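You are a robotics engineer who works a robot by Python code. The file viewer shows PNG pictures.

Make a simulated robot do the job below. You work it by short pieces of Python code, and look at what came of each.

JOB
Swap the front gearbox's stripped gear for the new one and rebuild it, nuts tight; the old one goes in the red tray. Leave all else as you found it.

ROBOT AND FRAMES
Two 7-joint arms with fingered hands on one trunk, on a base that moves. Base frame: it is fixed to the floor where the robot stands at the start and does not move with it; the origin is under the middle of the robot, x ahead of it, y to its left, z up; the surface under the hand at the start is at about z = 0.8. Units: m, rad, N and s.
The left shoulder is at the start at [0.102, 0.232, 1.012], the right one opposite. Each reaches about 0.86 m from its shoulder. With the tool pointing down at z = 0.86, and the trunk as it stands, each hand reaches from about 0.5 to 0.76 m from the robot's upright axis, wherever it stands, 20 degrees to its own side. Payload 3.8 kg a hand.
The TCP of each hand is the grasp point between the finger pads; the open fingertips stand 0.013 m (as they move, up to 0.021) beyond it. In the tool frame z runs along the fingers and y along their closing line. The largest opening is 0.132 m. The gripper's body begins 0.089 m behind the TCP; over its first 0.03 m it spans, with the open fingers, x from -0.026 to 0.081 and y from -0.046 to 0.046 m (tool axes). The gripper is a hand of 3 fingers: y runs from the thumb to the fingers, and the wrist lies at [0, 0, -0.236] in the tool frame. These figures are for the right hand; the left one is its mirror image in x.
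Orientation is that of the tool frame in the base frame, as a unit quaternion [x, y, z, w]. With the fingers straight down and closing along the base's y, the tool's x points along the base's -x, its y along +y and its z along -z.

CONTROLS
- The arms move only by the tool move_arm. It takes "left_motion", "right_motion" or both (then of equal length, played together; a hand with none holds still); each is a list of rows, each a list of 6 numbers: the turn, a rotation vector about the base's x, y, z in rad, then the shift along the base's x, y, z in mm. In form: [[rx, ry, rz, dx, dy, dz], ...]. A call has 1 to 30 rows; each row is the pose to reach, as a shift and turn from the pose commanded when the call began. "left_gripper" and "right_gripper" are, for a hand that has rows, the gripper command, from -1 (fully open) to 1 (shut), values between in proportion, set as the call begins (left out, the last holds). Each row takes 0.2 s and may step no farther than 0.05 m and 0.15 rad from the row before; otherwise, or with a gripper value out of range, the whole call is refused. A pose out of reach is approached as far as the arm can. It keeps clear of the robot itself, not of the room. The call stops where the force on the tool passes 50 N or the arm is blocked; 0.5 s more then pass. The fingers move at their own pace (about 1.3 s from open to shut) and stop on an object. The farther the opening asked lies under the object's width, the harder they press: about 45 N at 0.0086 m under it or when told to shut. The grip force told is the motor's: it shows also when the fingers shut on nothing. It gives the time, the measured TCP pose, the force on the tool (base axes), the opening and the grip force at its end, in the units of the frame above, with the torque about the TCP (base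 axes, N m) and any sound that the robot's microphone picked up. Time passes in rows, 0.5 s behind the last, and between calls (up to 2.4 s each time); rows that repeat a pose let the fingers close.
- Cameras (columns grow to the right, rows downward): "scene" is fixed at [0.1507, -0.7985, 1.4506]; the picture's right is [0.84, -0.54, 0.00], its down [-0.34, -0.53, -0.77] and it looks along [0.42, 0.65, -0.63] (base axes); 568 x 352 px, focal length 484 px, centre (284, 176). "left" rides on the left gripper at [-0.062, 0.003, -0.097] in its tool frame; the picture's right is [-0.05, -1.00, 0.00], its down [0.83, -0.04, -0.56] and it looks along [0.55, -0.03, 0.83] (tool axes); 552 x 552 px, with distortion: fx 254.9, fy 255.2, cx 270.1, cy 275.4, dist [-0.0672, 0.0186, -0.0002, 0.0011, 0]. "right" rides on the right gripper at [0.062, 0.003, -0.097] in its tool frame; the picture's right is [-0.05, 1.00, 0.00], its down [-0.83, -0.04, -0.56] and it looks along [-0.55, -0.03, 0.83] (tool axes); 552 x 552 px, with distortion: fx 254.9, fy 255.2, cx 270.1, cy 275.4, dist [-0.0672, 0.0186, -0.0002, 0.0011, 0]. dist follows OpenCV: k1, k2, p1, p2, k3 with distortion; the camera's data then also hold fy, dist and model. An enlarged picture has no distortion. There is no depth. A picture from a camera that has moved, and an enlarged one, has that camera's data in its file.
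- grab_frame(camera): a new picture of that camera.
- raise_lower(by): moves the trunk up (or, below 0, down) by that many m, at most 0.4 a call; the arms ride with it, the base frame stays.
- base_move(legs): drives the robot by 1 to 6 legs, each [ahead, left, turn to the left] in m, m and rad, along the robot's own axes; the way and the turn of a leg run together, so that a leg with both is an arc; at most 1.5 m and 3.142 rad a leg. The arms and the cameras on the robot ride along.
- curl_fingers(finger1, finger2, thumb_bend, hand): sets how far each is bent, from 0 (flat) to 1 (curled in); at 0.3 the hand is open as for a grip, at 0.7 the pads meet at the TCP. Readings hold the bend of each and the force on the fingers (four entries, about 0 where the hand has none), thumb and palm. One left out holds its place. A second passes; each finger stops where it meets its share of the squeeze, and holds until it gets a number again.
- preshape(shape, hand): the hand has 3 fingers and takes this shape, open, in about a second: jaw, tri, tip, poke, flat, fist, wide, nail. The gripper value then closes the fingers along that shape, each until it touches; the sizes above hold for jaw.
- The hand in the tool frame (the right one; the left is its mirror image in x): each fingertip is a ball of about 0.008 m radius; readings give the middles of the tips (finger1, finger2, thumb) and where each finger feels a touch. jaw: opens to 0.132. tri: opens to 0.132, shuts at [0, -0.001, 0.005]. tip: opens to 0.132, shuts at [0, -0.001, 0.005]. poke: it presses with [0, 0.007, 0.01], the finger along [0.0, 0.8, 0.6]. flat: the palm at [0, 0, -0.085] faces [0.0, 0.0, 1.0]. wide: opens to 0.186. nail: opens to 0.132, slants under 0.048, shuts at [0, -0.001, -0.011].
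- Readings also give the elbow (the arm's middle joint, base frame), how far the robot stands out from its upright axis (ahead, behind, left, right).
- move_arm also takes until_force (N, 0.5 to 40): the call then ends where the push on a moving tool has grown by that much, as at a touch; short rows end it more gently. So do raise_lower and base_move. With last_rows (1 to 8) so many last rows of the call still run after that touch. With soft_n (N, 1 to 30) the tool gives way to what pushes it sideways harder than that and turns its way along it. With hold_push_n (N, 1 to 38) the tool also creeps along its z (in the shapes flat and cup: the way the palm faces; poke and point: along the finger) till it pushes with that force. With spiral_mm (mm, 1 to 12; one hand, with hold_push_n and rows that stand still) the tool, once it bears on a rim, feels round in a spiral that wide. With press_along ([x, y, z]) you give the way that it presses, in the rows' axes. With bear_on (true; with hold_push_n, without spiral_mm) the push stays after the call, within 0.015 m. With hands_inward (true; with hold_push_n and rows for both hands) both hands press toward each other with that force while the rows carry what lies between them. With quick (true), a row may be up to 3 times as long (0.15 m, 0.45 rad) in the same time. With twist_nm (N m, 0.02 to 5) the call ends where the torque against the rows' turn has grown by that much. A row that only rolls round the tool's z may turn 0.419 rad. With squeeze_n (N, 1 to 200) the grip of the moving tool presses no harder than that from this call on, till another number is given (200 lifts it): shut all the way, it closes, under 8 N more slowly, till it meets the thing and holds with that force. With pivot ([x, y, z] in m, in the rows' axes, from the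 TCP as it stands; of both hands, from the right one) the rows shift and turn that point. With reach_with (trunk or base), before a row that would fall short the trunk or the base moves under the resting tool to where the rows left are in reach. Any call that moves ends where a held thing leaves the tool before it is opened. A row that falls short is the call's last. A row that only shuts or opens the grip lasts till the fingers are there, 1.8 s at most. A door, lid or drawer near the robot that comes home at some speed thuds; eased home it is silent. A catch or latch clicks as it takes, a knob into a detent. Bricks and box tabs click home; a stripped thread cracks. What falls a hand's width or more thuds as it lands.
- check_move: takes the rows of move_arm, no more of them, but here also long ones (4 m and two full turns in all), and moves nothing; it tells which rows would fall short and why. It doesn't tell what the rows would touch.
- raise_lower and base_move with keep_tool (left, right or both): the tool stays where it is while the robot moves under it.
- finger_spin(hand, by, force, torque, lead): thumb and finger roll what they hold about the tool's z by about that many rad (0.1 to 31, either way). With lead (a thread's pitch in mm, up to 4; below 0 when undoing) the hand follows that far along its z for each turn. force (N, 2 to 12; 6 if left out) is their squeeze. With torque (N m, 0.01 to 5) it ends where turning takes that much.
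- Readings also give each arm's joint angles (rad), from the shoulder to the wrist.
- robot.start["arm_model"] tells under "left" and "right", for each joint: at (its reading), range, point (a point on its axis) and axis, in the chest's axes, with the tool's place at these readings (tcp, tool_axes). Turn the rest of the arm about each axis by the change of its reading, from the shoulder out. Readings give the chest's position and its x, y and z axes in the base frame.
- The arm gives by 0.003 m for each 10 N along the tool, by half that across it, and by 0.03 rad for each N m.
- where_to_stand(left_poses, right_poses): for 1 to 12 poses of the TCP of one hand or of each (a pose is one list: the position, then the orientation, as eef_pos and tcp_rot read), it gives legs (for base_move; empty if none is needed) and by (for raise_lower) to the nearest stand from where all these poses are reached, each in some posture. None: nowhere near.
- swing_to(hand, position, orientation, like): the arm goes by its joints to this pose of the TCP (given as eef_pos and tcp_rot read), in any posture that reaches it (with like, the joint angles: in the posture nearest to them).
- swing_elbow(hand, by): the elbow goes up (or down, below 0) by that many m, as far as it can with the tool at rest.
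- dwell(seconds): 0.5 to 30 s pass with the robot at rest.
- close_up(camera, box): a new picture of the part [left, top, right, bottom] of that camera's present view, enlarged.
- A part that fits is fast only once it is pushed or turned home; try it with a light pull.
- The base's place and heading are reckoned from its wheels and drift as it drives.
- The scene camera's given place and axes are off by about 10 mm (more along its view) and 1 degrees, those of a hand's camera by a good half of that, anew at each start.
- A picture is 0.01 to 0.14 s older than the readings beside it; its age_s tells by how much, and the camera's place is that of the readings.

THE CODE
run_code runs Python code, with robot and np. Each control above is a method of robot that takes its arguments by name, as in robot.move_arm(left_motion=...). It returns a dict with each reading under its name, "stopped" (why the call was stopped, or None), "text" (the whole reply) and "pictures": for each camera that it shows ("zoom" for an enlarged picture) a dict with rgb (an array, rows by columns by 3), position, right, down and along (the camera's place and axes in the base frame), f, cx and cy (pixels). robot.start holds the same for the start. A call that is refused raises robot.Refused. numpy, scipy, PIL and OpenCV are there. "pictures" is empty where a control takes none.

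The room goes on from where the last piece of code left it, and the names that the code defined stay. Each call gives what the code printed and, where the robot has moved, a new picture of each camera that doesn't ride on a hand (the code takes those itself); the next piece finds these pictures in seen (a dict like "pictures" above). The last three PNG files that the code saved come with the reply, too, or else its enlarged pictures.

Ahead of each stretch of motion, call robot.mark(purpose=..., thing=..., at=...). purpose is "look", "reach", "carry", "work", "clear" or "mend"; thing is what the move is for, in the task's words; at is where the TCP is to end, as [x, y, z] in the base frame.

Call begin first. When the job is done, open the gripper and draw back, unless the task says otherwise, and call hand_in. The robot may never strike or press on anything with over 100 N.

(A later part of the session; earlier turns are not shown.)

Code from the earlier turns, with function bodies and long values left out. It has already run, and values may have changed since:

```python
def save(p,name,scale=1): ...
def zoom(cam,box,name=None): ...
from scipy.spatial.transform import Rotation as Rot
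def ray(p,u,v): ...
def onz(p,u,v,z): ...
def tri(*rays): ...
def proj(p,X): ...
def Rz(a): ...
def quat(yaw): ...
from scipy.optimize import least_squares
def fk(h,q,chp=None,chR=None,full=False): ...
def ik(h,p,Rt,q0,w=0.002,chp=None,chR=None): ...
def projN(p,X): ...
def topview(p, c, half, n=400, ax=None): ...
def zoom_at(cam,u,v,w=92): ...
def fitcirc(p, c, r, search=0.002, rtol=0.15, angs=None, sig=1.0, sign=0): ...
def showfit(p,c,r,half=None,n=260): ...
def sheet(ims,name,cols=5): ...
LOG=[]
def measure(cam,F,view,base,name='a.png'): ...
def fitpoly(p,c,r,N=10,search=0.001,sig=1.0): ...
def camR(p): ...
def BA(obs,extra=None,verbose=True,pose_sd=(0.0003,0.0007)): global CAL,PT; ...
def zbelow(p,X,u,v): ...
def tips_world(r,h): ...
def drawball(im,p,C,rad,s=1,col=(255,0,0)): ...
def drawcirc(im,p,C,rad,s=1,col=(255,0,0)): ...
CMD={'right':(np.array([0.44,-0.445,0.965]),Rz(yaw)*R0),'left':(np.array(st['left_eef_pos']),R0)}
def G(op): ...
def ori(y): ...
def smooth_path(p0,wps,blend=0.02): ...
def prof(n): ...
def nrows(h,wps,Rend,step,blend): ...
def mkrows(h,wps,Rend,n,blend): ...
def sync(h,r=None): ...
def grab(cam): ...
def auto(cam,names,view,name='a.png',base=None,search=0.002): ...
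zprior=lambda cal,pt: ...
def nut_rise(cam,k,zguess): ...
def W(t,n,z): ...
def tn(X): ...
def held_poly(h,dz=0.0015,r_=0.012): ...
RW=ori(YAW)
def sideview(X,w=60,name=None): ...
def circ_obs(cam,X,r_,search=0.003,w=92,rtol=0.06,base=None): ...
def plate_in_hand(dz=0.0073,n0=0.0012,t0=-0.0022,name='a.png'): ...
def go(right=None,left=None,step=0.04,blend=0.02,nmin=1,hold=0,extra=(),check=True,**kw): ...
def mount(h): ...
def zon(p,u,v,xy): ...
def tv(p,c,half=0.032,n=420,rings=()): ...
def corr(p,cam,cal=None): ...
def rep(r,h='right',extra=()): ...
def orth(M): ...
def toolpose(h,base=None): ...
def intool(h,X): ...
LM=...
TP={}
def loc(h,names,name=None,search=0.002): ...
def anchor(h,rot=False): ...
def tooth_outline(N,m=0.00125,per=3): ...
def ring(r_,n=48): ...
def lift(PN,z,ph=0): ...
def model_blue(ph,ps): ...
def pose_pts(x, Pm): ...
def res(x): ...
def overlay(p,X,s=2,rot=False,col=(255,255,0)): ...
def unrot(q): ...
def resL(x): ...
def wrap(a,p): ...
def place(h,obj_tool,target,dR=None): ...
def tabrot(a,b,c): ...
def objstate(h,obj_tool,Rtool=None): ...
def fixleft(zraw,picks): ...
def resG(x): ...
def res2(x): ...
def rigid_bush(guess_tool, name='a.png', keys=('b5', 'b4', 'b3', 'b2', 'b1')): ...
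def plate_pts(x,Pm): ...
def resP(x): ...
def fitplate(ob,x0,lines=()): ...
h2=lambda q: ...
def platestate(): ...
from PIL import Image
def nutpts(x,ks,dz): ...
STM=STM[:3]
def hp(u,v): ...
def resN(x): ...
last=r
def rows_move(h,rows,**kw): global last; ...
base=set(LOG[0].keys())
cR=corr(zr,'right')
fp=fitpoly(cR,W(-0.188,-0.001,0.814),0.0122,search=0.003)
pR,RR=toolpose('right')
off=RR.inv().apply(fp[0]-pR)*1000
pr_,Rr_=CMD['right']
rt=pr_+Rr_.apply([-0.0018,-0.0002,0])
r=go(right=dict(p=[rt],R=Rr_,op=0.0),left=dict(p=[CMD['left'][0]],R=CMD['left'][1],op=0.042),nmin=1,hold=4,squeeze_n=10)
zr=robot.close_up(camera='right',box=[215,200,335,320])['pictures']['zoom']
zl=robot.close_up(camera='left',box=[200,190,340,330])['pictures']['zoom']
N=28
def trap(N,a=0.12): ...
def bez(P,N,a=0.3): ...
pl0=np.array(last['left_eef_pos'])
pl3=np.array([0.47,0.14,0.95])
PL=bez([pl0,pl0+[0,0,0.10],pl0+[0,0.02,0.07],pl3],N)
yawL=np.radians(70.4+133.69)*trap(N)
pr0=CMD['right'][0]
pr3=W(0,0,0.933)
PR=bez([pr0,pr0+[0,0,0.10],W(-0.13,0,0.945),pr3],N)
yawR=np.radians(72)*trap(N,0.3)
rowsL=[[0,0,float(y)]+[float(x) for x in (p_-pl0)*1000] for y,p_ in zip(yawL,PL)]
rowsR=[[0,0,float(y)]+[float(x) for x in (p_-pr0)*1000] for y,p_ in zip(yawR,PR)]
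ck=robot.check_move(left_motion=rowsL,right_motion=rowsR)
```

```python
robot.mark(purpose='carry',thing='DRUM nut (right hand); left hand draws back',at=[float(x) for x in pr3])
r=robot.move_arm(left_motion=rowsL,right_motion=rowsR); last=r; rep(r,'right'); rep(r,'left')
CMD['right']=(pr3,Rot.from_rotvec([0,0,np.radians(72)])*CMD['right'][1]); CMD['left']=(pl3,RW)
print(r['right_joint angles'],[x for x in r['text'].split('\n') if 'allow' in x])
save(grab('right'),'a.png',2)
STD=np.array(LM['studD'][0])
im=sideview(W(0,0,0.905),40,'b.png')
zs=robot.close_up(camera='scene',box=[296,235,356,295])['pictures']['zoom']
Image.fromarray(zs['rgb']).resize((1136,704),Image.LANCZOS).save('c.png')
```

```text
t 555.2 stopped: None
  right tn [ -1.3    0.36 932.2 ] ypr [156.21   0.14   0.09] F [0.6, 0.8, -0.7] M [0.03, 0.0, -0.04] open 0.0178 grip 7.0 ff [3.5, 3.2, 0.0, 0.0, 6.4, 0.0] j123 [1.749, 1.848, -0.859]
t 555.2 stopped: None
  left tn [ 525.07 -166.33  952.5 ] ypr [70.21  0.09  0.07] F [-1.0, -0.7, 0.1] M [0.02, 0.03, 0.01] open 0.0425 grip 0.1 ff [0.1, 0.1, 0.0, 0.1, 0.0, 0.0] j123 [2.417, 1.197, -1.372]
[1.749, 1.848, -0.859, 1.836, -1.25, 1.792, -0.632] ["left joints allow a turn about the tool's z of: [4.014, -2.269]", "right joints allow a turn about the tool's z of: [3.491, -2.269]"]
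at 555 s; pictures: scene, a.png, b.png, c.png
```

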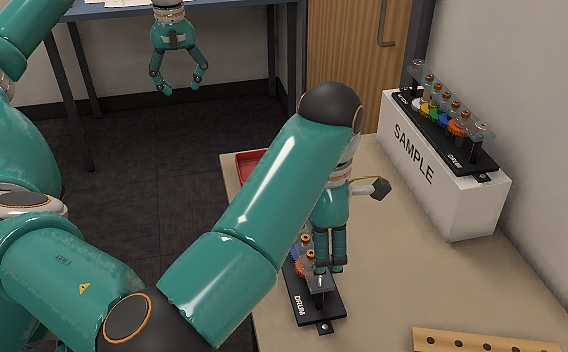

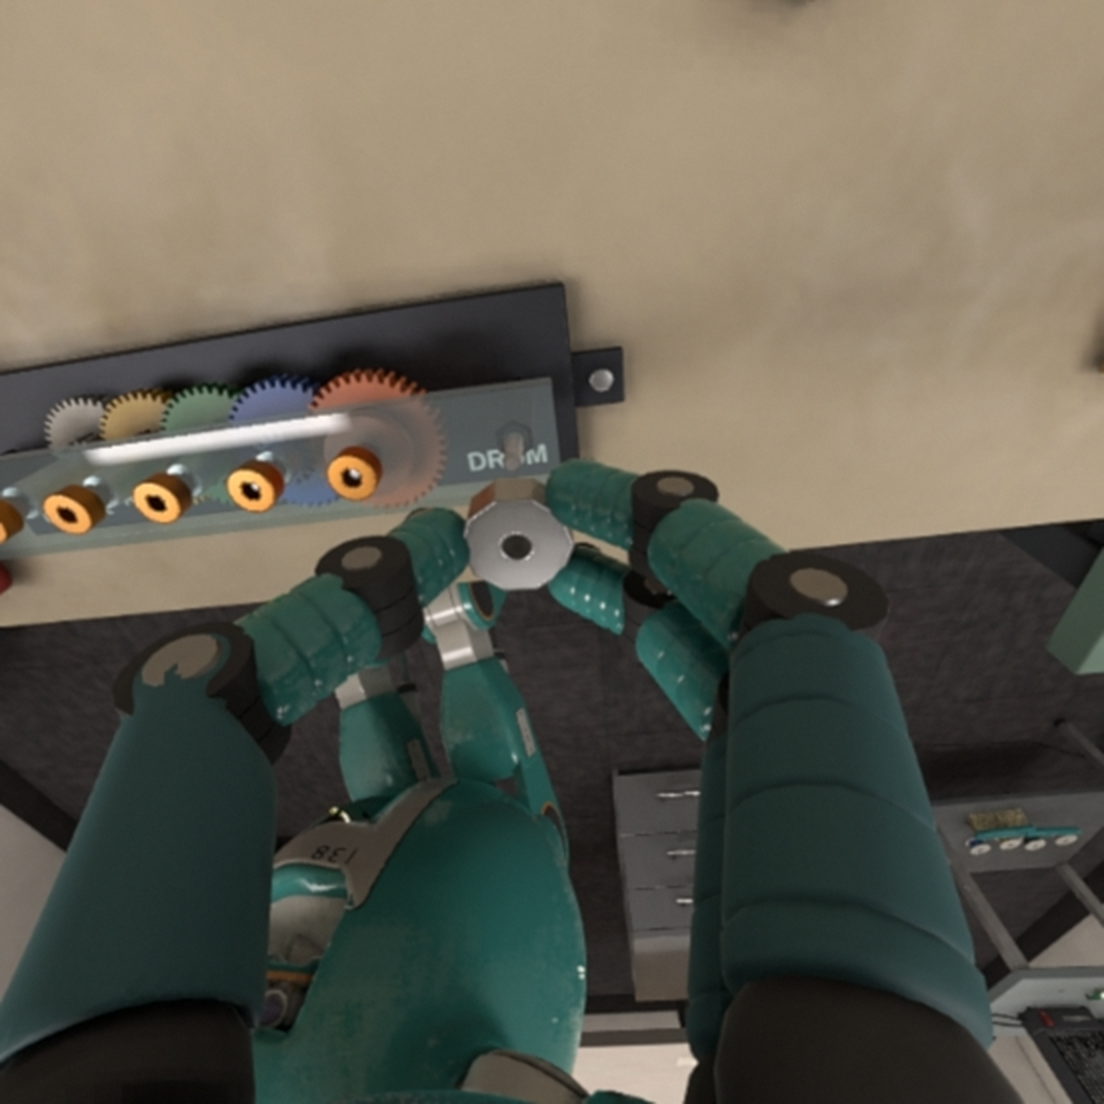

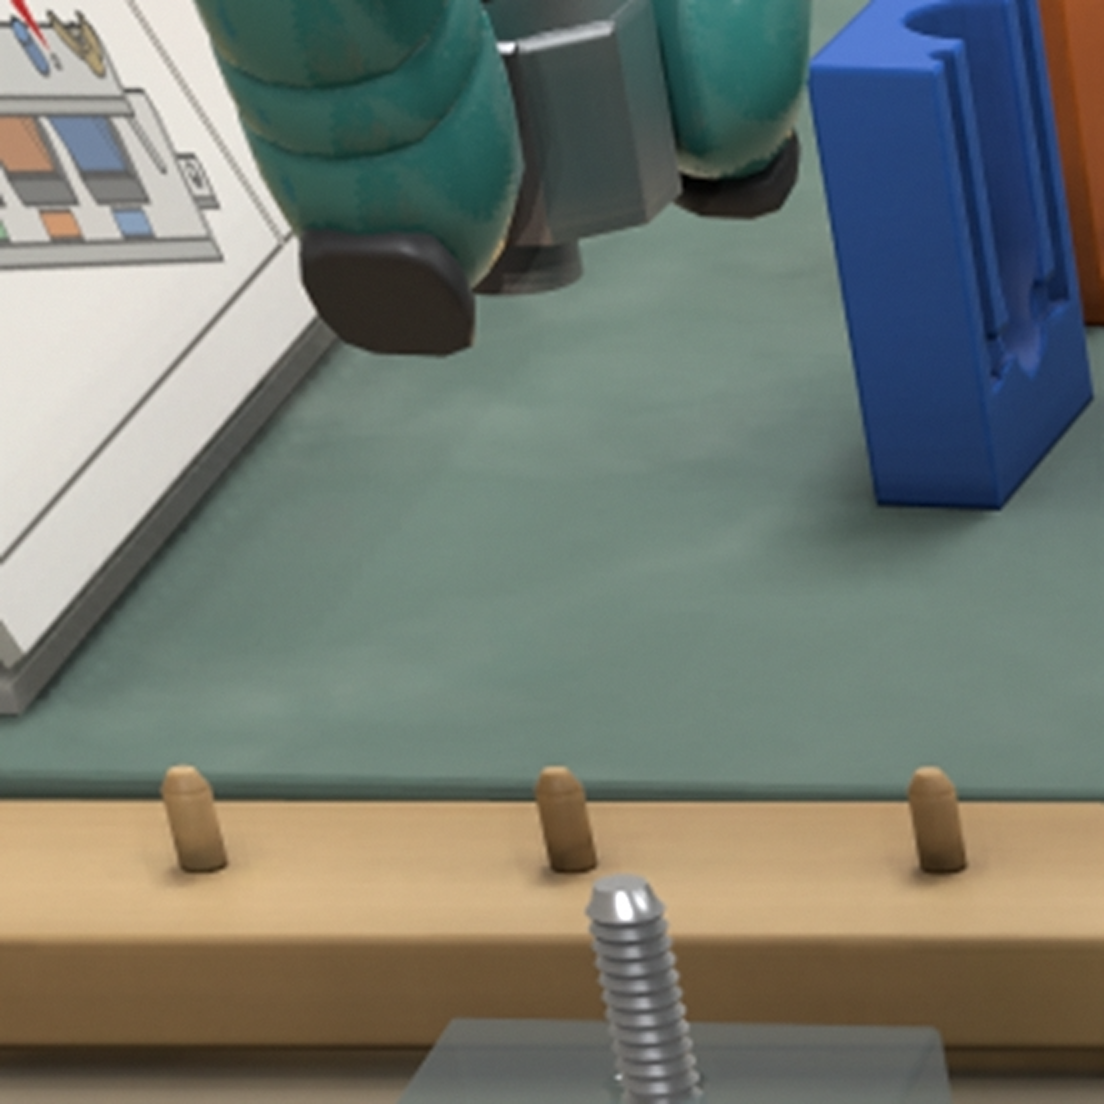

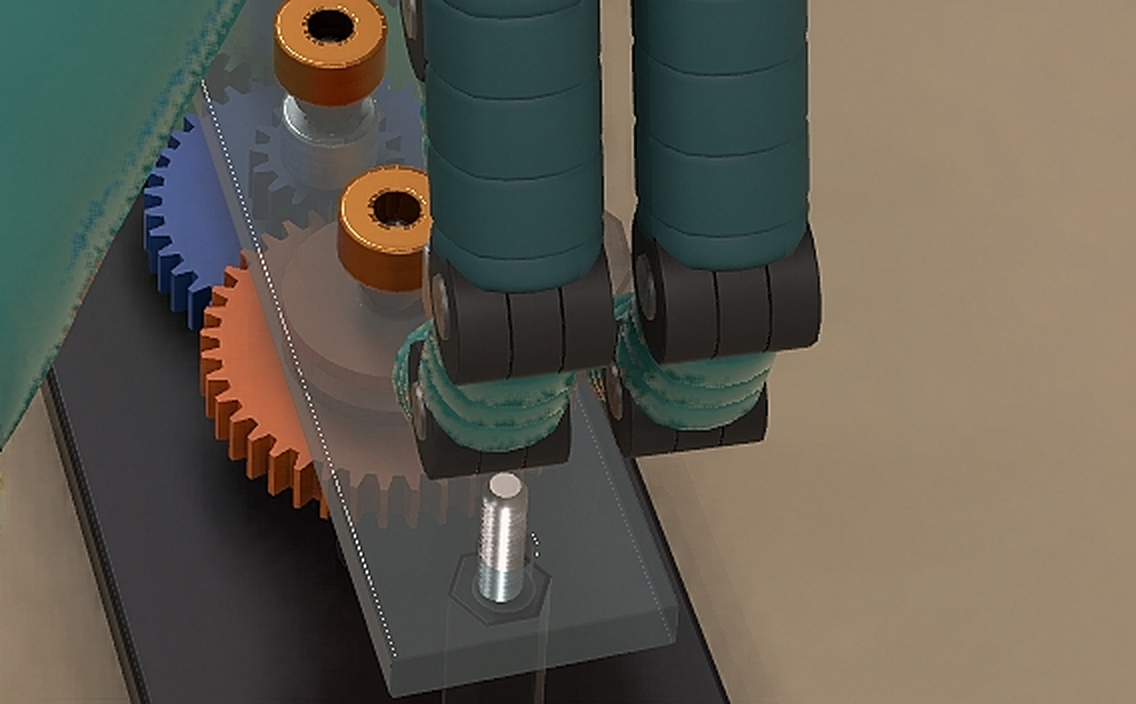

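```python
oR=loc('right',['studD','scrD'],name='d.png')
zr=robot.close_up(camera='right',box=[212,212,304,304])['pictures']['zoom']
Image.fromarray(zr['rgb']).resize((1104,1104),Image.LANCZOS).save('a.png')
gl=corr(grab('left'),'left'); uv=proj(gl,W(0,0,0.905)); print(uv)
zl=robot.close_up(camera='left',box=[int(uv[0])-20,int(uv[1])-20,int(uv[0])+20,int(uv[1])+20])['pictures']['zoom']
Image.fromarray(zl['rgb']).resize((1104,1104),Image.LANCZOS).save('b.png')
print(zl['f'],zl['rgb'].shape)
```

```text
right loc: tool tn [ -2.39   0.21 932.81] ypr [156.23   0.33   0.13] cmd [  0.   0. 933.] delta [ 0.7  0.3 -0.8  2.4  1.6 -0.5] res {'studD': 0.12, 'scrD': 0.11}
[348.3249 499.6444]
3115.8 (552, 552, 3)
at 555 s; pictures: d.png, a.png, b.png
```

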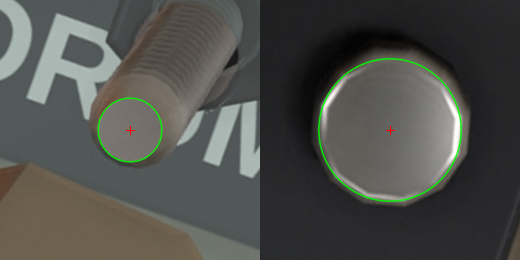

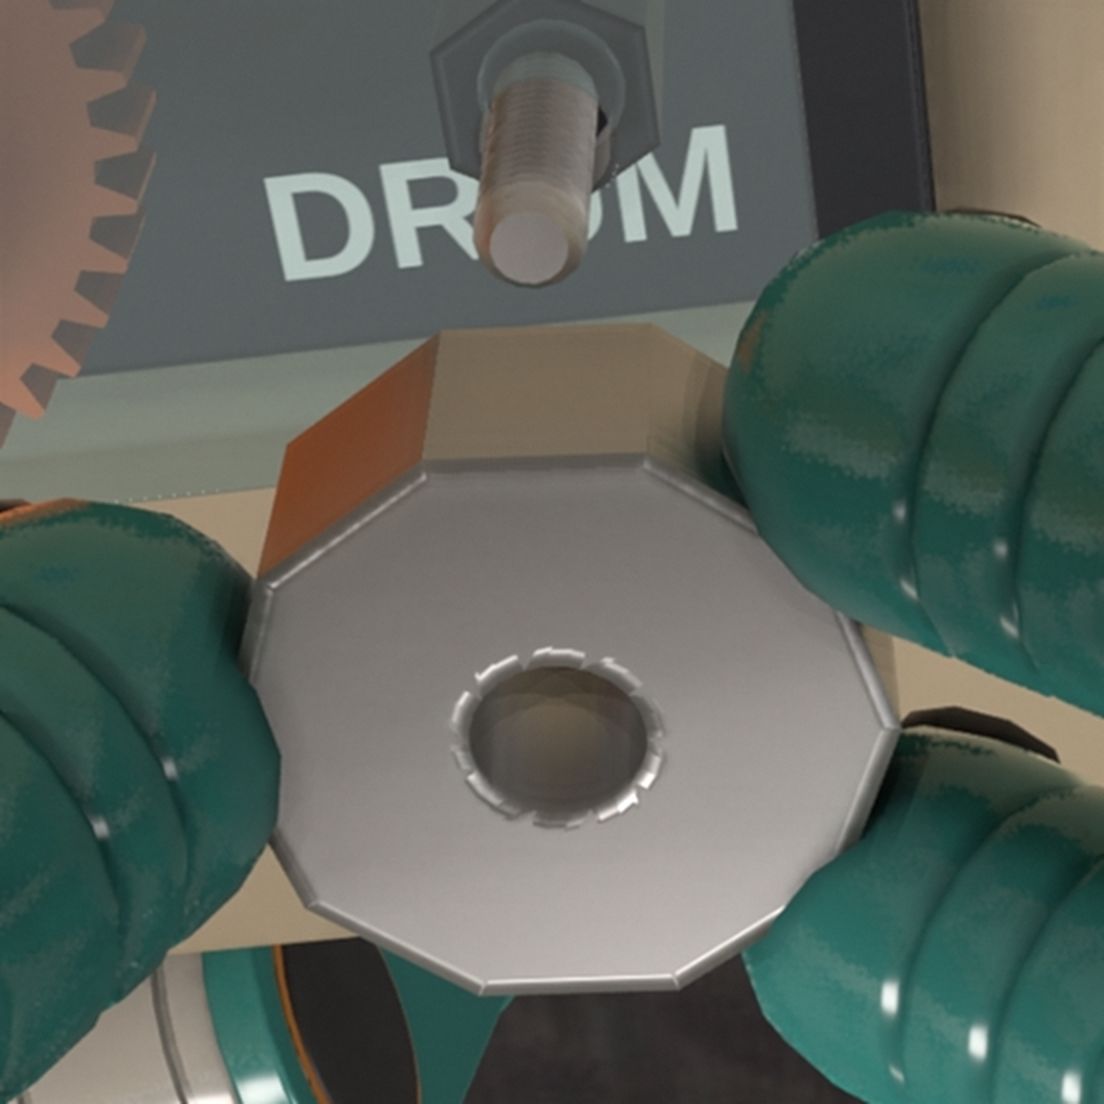

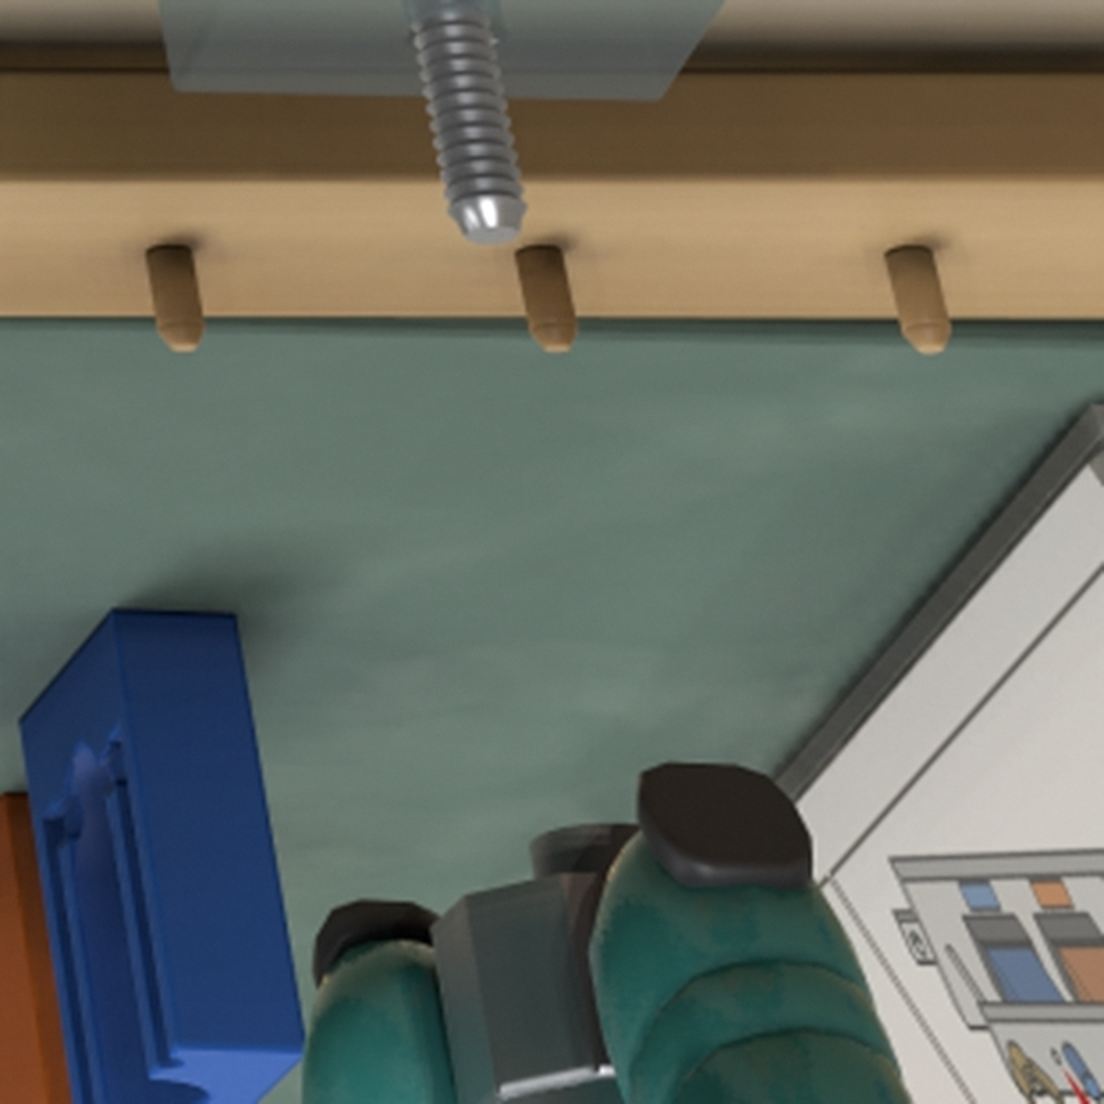

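```python
cR=corr(zr,'right'); cL=corr(zl,'left')
pl_,Rl_=TP['right']
def P2(cam,X): return np.array(proj(cam,X))*2+0.5
oR_=np.array((529,247))-P2(cR,STD); oL_=np.array((491,236))-P2(cL,STD); print(oR_,oL_)
xg=np.array([0,0,1.5,0,0,0,12.92,10.24])
Pt,c=nutpts(xg,range(10),0.35); Pb,_=nutpts(xg,range(10),10.24)
for k in range(10): print(k,np.round(P2(cR,Pt[k])+oR_),np.round(P2(cR,Pb[k])+oR_),np.round(P2(cL,Pt[k])+oL_),np.round(P2(cL,Pb[k])+oL_))
```

```text
[ 0.5803 -2.6539] [-2.0443 -1.4567]
0 [875. 702.] [863. 571.] [ 595. 1131.] [558. 935.]
1 [815. 866.] [808. 728.] [ 498. 1117.] [463. 921.]
2 [658. 966.] [661. 825.] [ 459. 1089.] [425. 892.]
3 [462. 973.] [477. 832.] [ 493. 1058.] [457. 859.]
4 [289. 885.] [315. 747.] [ 589. 1035.] [551. 835.]
5 [201. 728.] [234. 596.] [ 710. 1030.] [670. 830.]
6 [239. 554.] [271. 429.] [ 808. 1045.] [766. 846.]
7 [400. 434.] [421. 314.] [ 845. 1074.] [803. 876.]
8 [622. 425.] [627. 306.] [ 808. 1105.] [767. 908.]
9 [805. 532.] [798. 407.] [ 712. 1126.] [673. 931.]
at 555 s; pictures: none, as the robot has not moved
```

```python
Rtop={0:(898,728),2:(678,988),3:(484,995),4:(308,908),6:(262,580),7:(423,462),8:(645,453)}
Rbot={6:(288,443),7:(440,332),8:(652,323)}
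Ltop={3:(500,1083),4:(603,1064)}; Lbot={3:(466,897),4:(560,876)}
def resD(x):
    o=[]
    for dct,dz,cam,off,sg in [(Rtop,0.35,cR,oR_,3),(Rbot,x[7],cR,oR_,3),(Ltop,0.35,cL,oL_,3),(Lbot,x[7],cL,oL_,3)]:
        P,c=nutpts(x,list(dct),dz)
        for X,uv in zip(P,dct.values()): o+=list((P2(cam,X)+off-uv)/sg)
    P,c=nutpts(x,[0],0); o+=list((P2(cR,c)+oR_-(558,738))/2)
    o+=[(x[6]-12.92)/0.1,(x[7]-10.24)/0.1]
    return np.array(o)
sD=least_squares(resD,xg); print(np.round(sD.x,3),'tilt',np.degrees(sD.x[3:6])); print(np.round(sD.fun,1))
ND_TOP=sD.x[:3].copy(); ND_R=Rot.from_rotvec(sD.x[3:6]); ND_BOT=ND_TOP+ND_R.apply([0,0,14.3])
print('top',tn(pl_+Rl_.apply(ND_TOP/1000)),'bottom',tn(pl_+Rl_.apply(ND_BOT/1000)),'stud',tn(STD),'cmd',tn(CMD['right'][0]),'tool',tn(pl_))
```

```text
[ 0.094  0.898 -0.266 -0.002  0.028  0.005 12.857 10.106] tilt [-0.0964  1.6241  0.27  ]
[ 0.4 -0.5  0.1 -1.4 -1.2 -1.7 -0.2 -1.4 -1.1 -0.8 -0.1 -0.7  0.5 -0.4  0.2  0.4  0.7 -0.3 -0.5  0.2 -1.   2.4 -3.2  2.2 -0.1 -1.1 -0.  -1.  -0.
  2.6 -0.6 -1.3]
top [ -3.29   0.23 933.08] bottom [ -3.38   0.71 918.79] stud [  0.    0.  886.5] cmd [  0.   0. 933.] tool [ -2.39   0.21 932.81]
at 555 s; pictures: none, as the robot has not moved
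```

```python
RD=CMD['right'][1]; tr=tn(CMD['right'][0])
rt=W((tr[0]+2.7)/1000,(tr[1]-0.5)/1000,0.9045)
robot.mark(purpose='carry',thing='DRUM nut',at=[float(x) for x in rt])
r=go(right=dict(p=[rt+[0,0,0.012],rt],R=RD),nmin=6,blend=0.006)
zr=robot.close_up(camera='right',box=[212,200,316,304])['pictures']['zoom']
Image.fromarray(zr['rgb']).resize((1104,1104),Image.LANCZOS).save('a.png')
gl=corr(grab('left'),'left'); uv=proj(gl,W(0,0,0.89)); print(uv)
zl=robot.close_up(camera='left',box=[int(uv[0])-20,int(uv[1])-20,int(uv[0])+20,int(uv[1])+20])['pictures']['zoom']
Image.fromarray(zl['rgb']).resize((1104,1104),Image.LANCZOS).save('b.png')
zs=robot.close_up(camera='scene',box=[300,255,345,295])['pictures']['zoom']
Image.fromarray(zs['rgb']).resize((1136,704),Image.LANCZOS).save('c.png')
oR=loc('right',['scrD'],name='d.png') if False else None
```

```text
t 556.8 stopped: None
  right tn [  1.44  -0.29 903.5 ] ypr [156.21   0.02   0.11] F [-0.3, -0.1, -0.6] M [0.02, 0.0, 0.01] open 0.0173 grip 7.2 ff [3.0, 3.4, 0.1, 0.0, 6.0, 0.0] j123 [1.691, 1.862, -0.887]
[347.0073 489.6744]
at 557 s; pictures: scene, a.png, b.png, c.png
```

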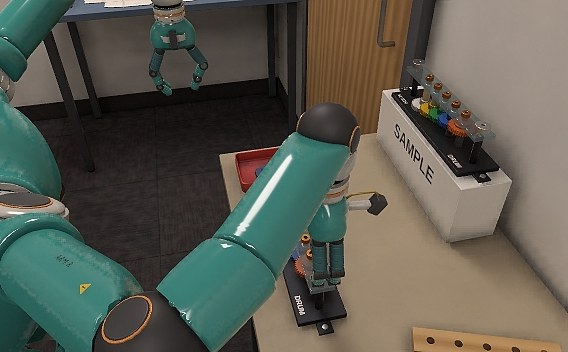

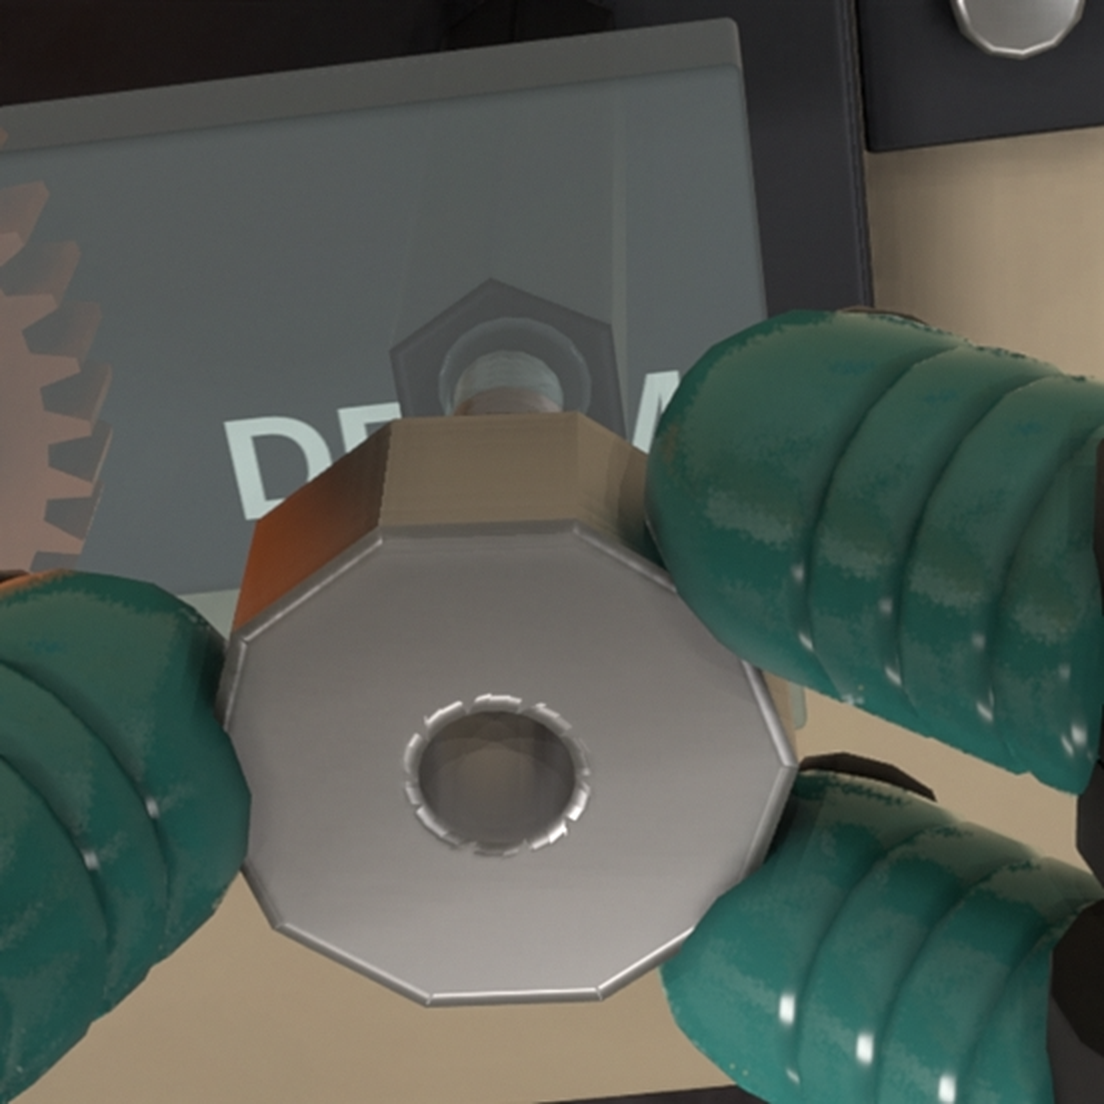

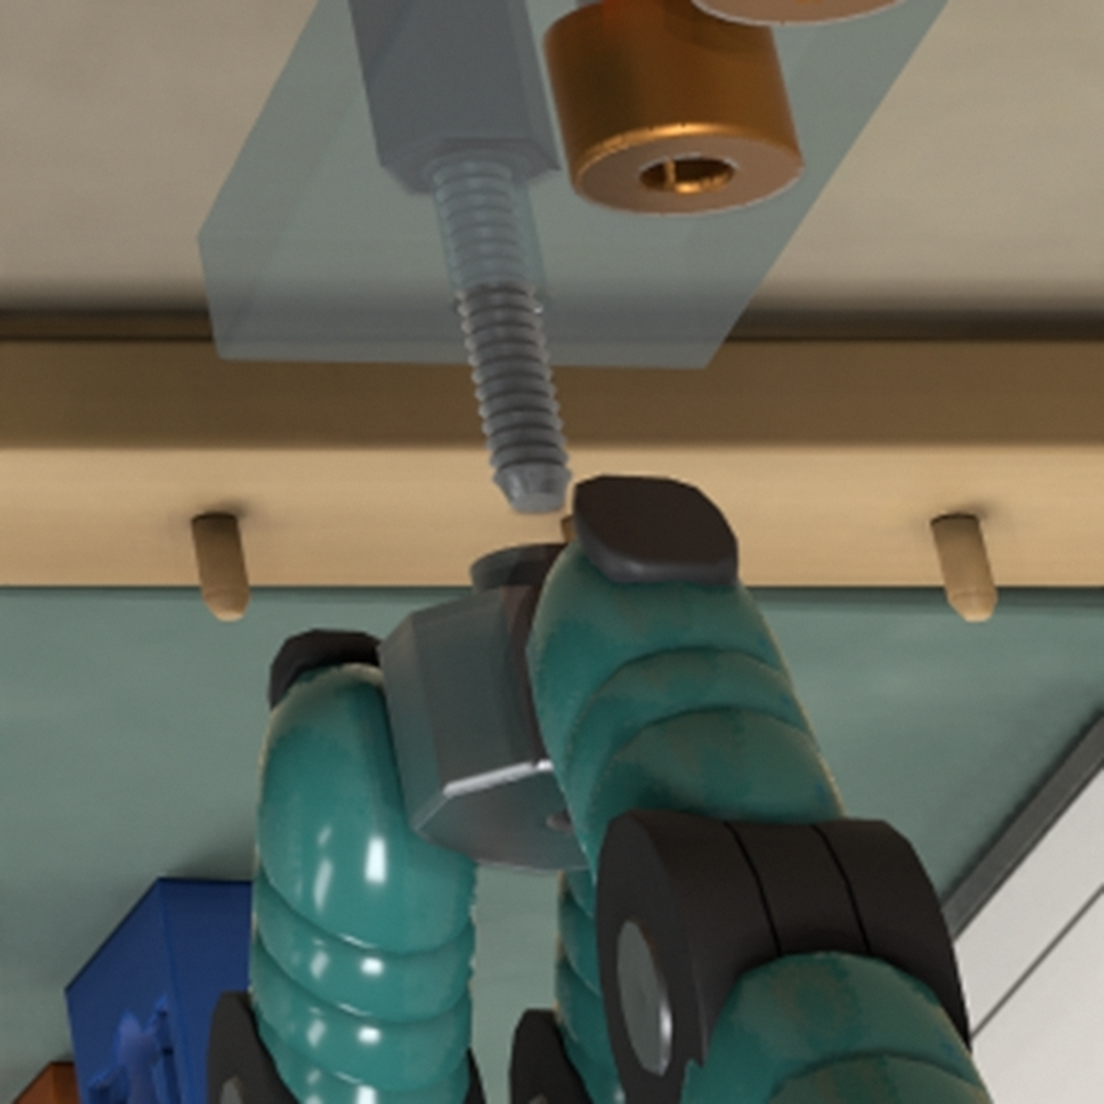

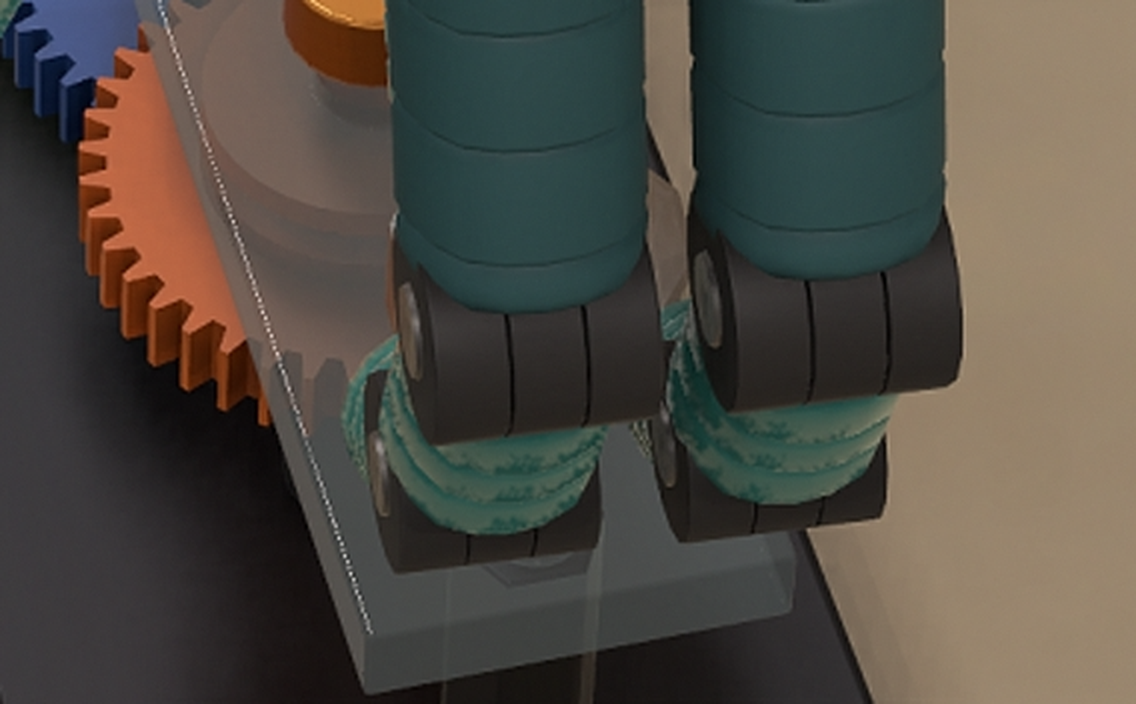

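```python
cR=corr(zr,'right'); cL=corr(zl,'left')
pl_,Rl_=toolpose('right')
SB=np.r_[STD[:2],0.866]
oR_=np.array((508.5,396))-P2(cR,SB); oL_=np.array((535,505))-P2(cL,STD); print(oR_,oL_)
Rtop={0:(798,766),2:(602,999),3:(429,1005),4:(272,928),6:(236,636),7:(378,530),8:(576,522)}
Rbot={6:(257,521),7:(393,420),8:(581,412)}
Ltop={3:(445,790),4:(548,768)}; Lbot={3:(411,612),4:(503,590)}
def resD(x):
    o=[]
    for dct,dz,cam,off,sg in [(Rtop,0.35,cR,oR_,3),(Rbot,x[7],cR,oR_,3),(Ltop,0.35,cL,oL_,3),(Lbot,x[7],cL,oL_,3)]:
        P,c=nutpts(x,list(dct),dz)
        for X,uv in zip(P,dct.values()): o+=list((P2(cam,X)+off-uv)/sg)
    P,c=nutpts(x,[0],0); o+=list((P2(cR,c)+oR_-(497,775))/2)
    o+=[(x[6]-12.92)/0.1,(x[7]-10.24)/0.1]
    return np.array(o)
sD=least_squares(resD,xg); print(np.round(sD.x,3),'tilt',np.degrees(sD.x[3:6])); print(np.round(sD.fun,1))
ND_TOP=sD.x[:3].copy(); ND_R=Rot.from_rotvec(sD.x[3:6]); ND_BOT=ND_TOP+ND_R.apply([0,0,14.3])
print('top',tn(pl_+Rl_.apply(ND_TOP/1000)),'bottom',tn(pl_+Rl_.apply(ND_BOT/1000)),'stud',tn(STD),'cmd',tn(CMD['right'][0]),'tool',tn(pl_))
```

```text
[-24.2931  -6.0703] [-3.2981 -2.5629]
[-0.093  2.063  0.011  0.008  0.005  0.006 12.892 10.208] tilt [0.4316 0.3099 0.3522]
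[-0.1 -0.4 -0.3 -0.8 -1.  -0.7  0.6 -0.7 -0.5 -0.8  0.7 -0.8  0.5 -0.6  0.2 -0.4  0.2 -0.5 -1.3 -0.2  0.2  1.1 -3.6  0.4  0.9  0.5  0.1 -0.5  0.
  2.8 -0.3 -0.3]
top [ -0.56   0.06 904.27] bottom [ -0.47   0.18 889.97] stud [  0.    0.  886.5] cmd [  2.7  -0.5 904.5] tool [  1.49   0.31 904.28]
at 557 s; pictures: none, as the robot has not moved
```

```python
tr=tn(CMD['right'][0])
a_=W((tr[0]+0.5)/1000,(tr[1]-0.1)/1000,0.9032); b_=W((tr[0]+0.5)/1000,(tr[1]-0.1)/1000,0.8915)
robot.mark(purpose='carry',thing='DRUM nut',at=[float(x) for x in b_])
r=go(right=dict(p=[a_,b_],R=RD),step=0.0015,blend=0.0005,nmin=8,until_force=3)
print(tn(CMD['right'][0]))
def lookD(box=[212,200,316,304]):
    global zr,zl,zs
    zr=robot.close_up(camera='right',box=box)['pictures']['zoom']
    Image.fromarray(zr['rgb']).resize((1104,1104),Image.LANCZOS).save('a.png')
    gl=corr(grab('left'),'left'); uv=proj(gl,W(0,0,0.883))
    zl=robot.close_up(camera='left',box=[int(uv[0])-16,int(uv[1])-16,int(uv[0])+16,int(uv[1])+16])['pictures']['zoom']
    Image.fromarray(zl['rgb']).resize((1104,1104),Image.LANCZOS).rotate(180).save('b.png')
    zs=robot.close_up(camera='scene',box=[300,255,345,295])['pictures']['zoom']
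    Image.fromarray(zs['rgb']).resize((1136,704),Image.LANCZOS).save('c.png')
lookD()
```

```text
t 559.4 stopped: None
  right tn [  3.27  -0.52 890.5 ] ypr [156.21   0.14   0.09] F [-0.3, -0.5, 2.0] M [-0.04, 0.0, -0.04] open 0.0173 grip 7.5 ff [3.2, 3.6, 0.0, 0.0, 6.1, 0.1] j123 [1.667, 1.866, -0.897]
[  3.2  -0.6 891.5]
at 559 s; pictures: scene, a.png, b.png, c.png
```

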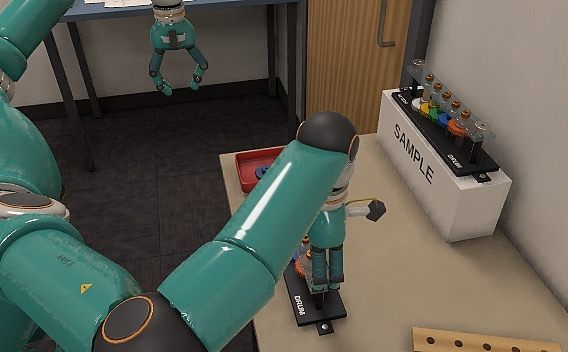

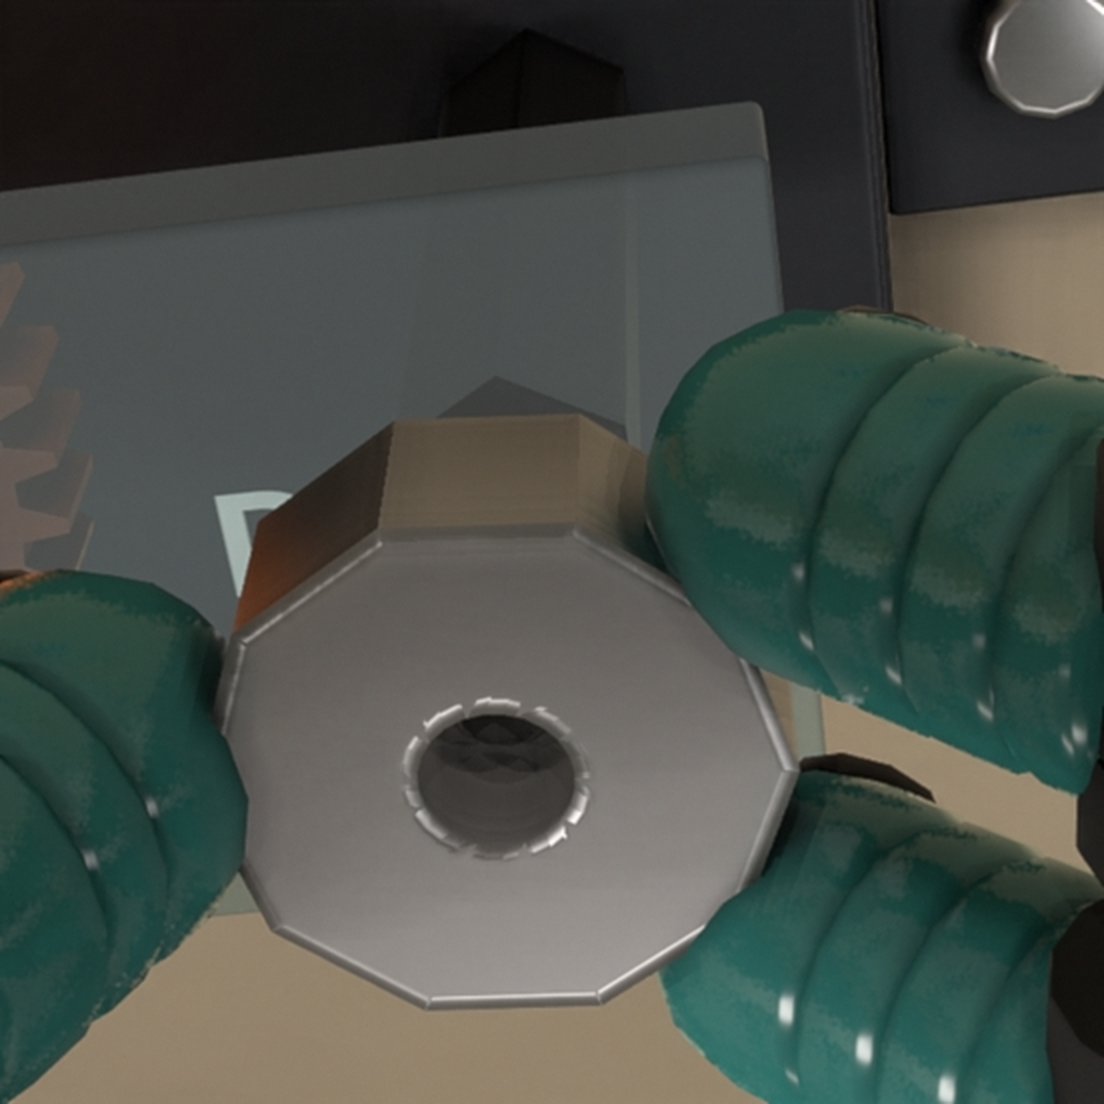

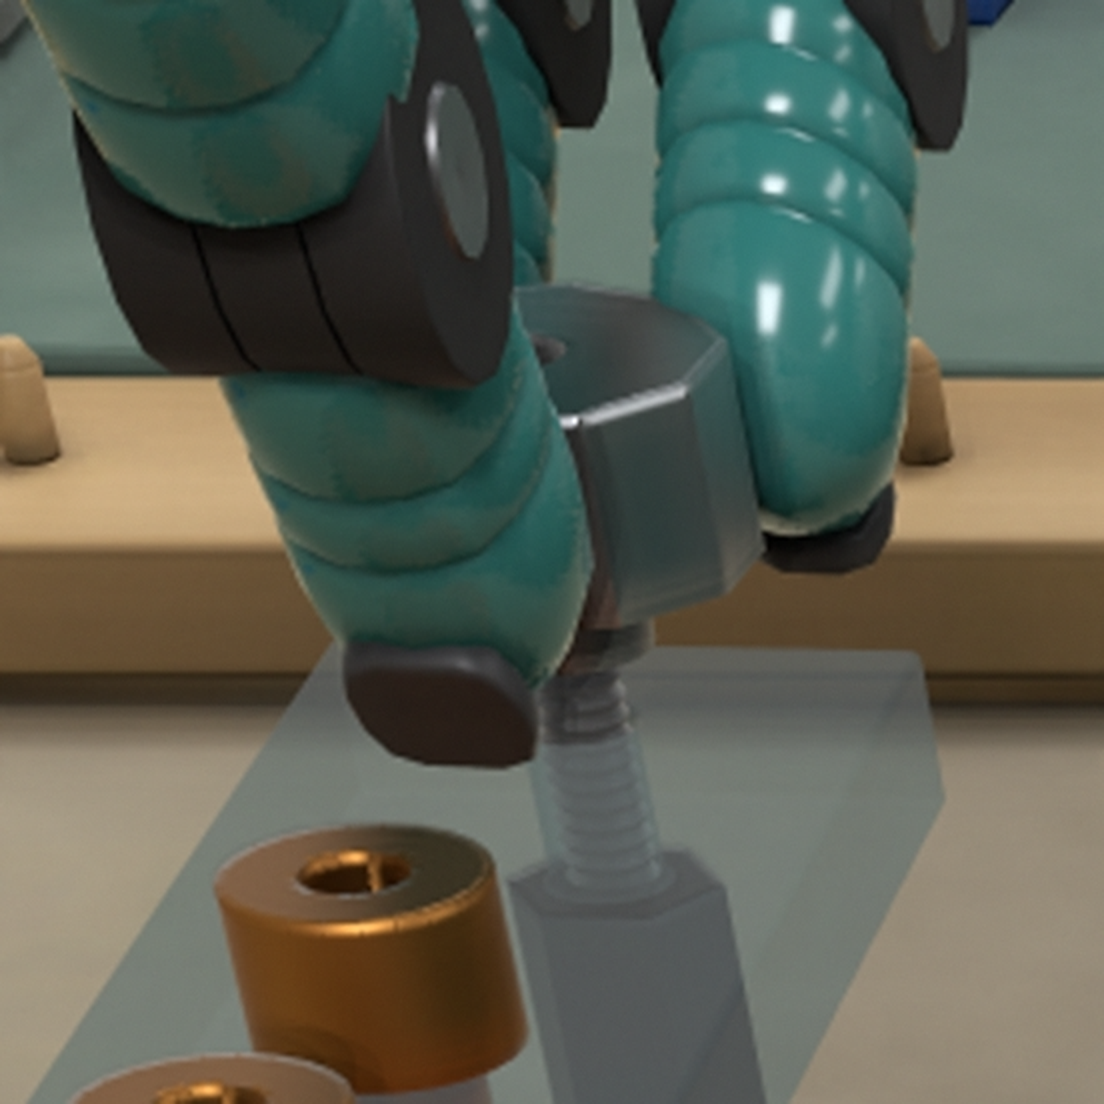

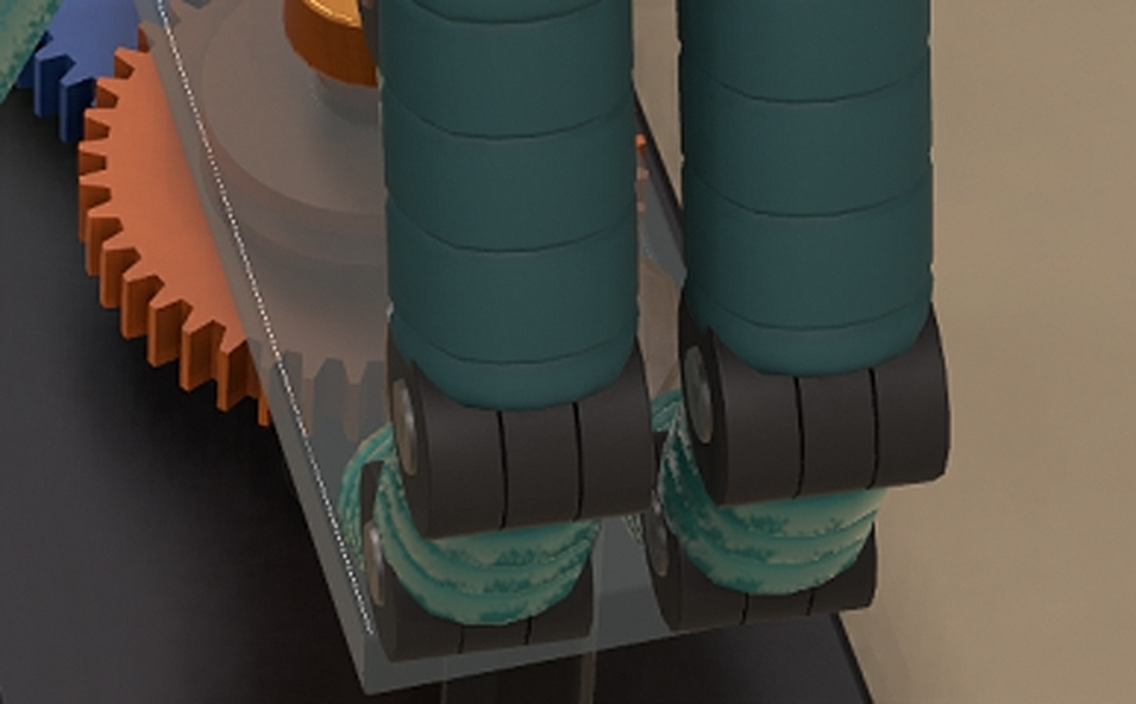

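```python
robot.mark(purpose='work',thing='DRUM nut',at=[float(STD[0]),float(STD[1]),0.8905])
r=robot.finger_spin(hand='right',by=6.28,force=8,lead=1.0); last=r
rep(r,'right'); print([x for x in r['text'].split('\n') if any(s in x for s in ('roll','stroke','stop','sound','allow'))], r['right_joint angles'])
CMD['right']=(np.array(r['right_eef_pos']),Rot.from_quat(r['right_tcp_rot']))
lookD([205,210,315,320])
```

```text
t 577.9 stopped: None
  right tn [ -1.08   0.39 890.4 ] ypr [-23.43  -0.02  -0.11] F [-0.2, 0.5, 0.5] M [-0.02, 0.0, -0.01] open 0.0246 grip 0.2 ff [0.0, 0.1, 0.1, 0.0, 0.1, 0.0] j123 [1.285, 1.834, -0.487]
  > fingers rolled: 6.283
  > strokes: 3
['fingers rolled: 6.283', 'strokes: 3'] [1.285, 1.834, -0.487, 1.873, -1.29, 1.703, 2.512]
at 578 s; pictures: scene, a.png, b.png, c.png
```

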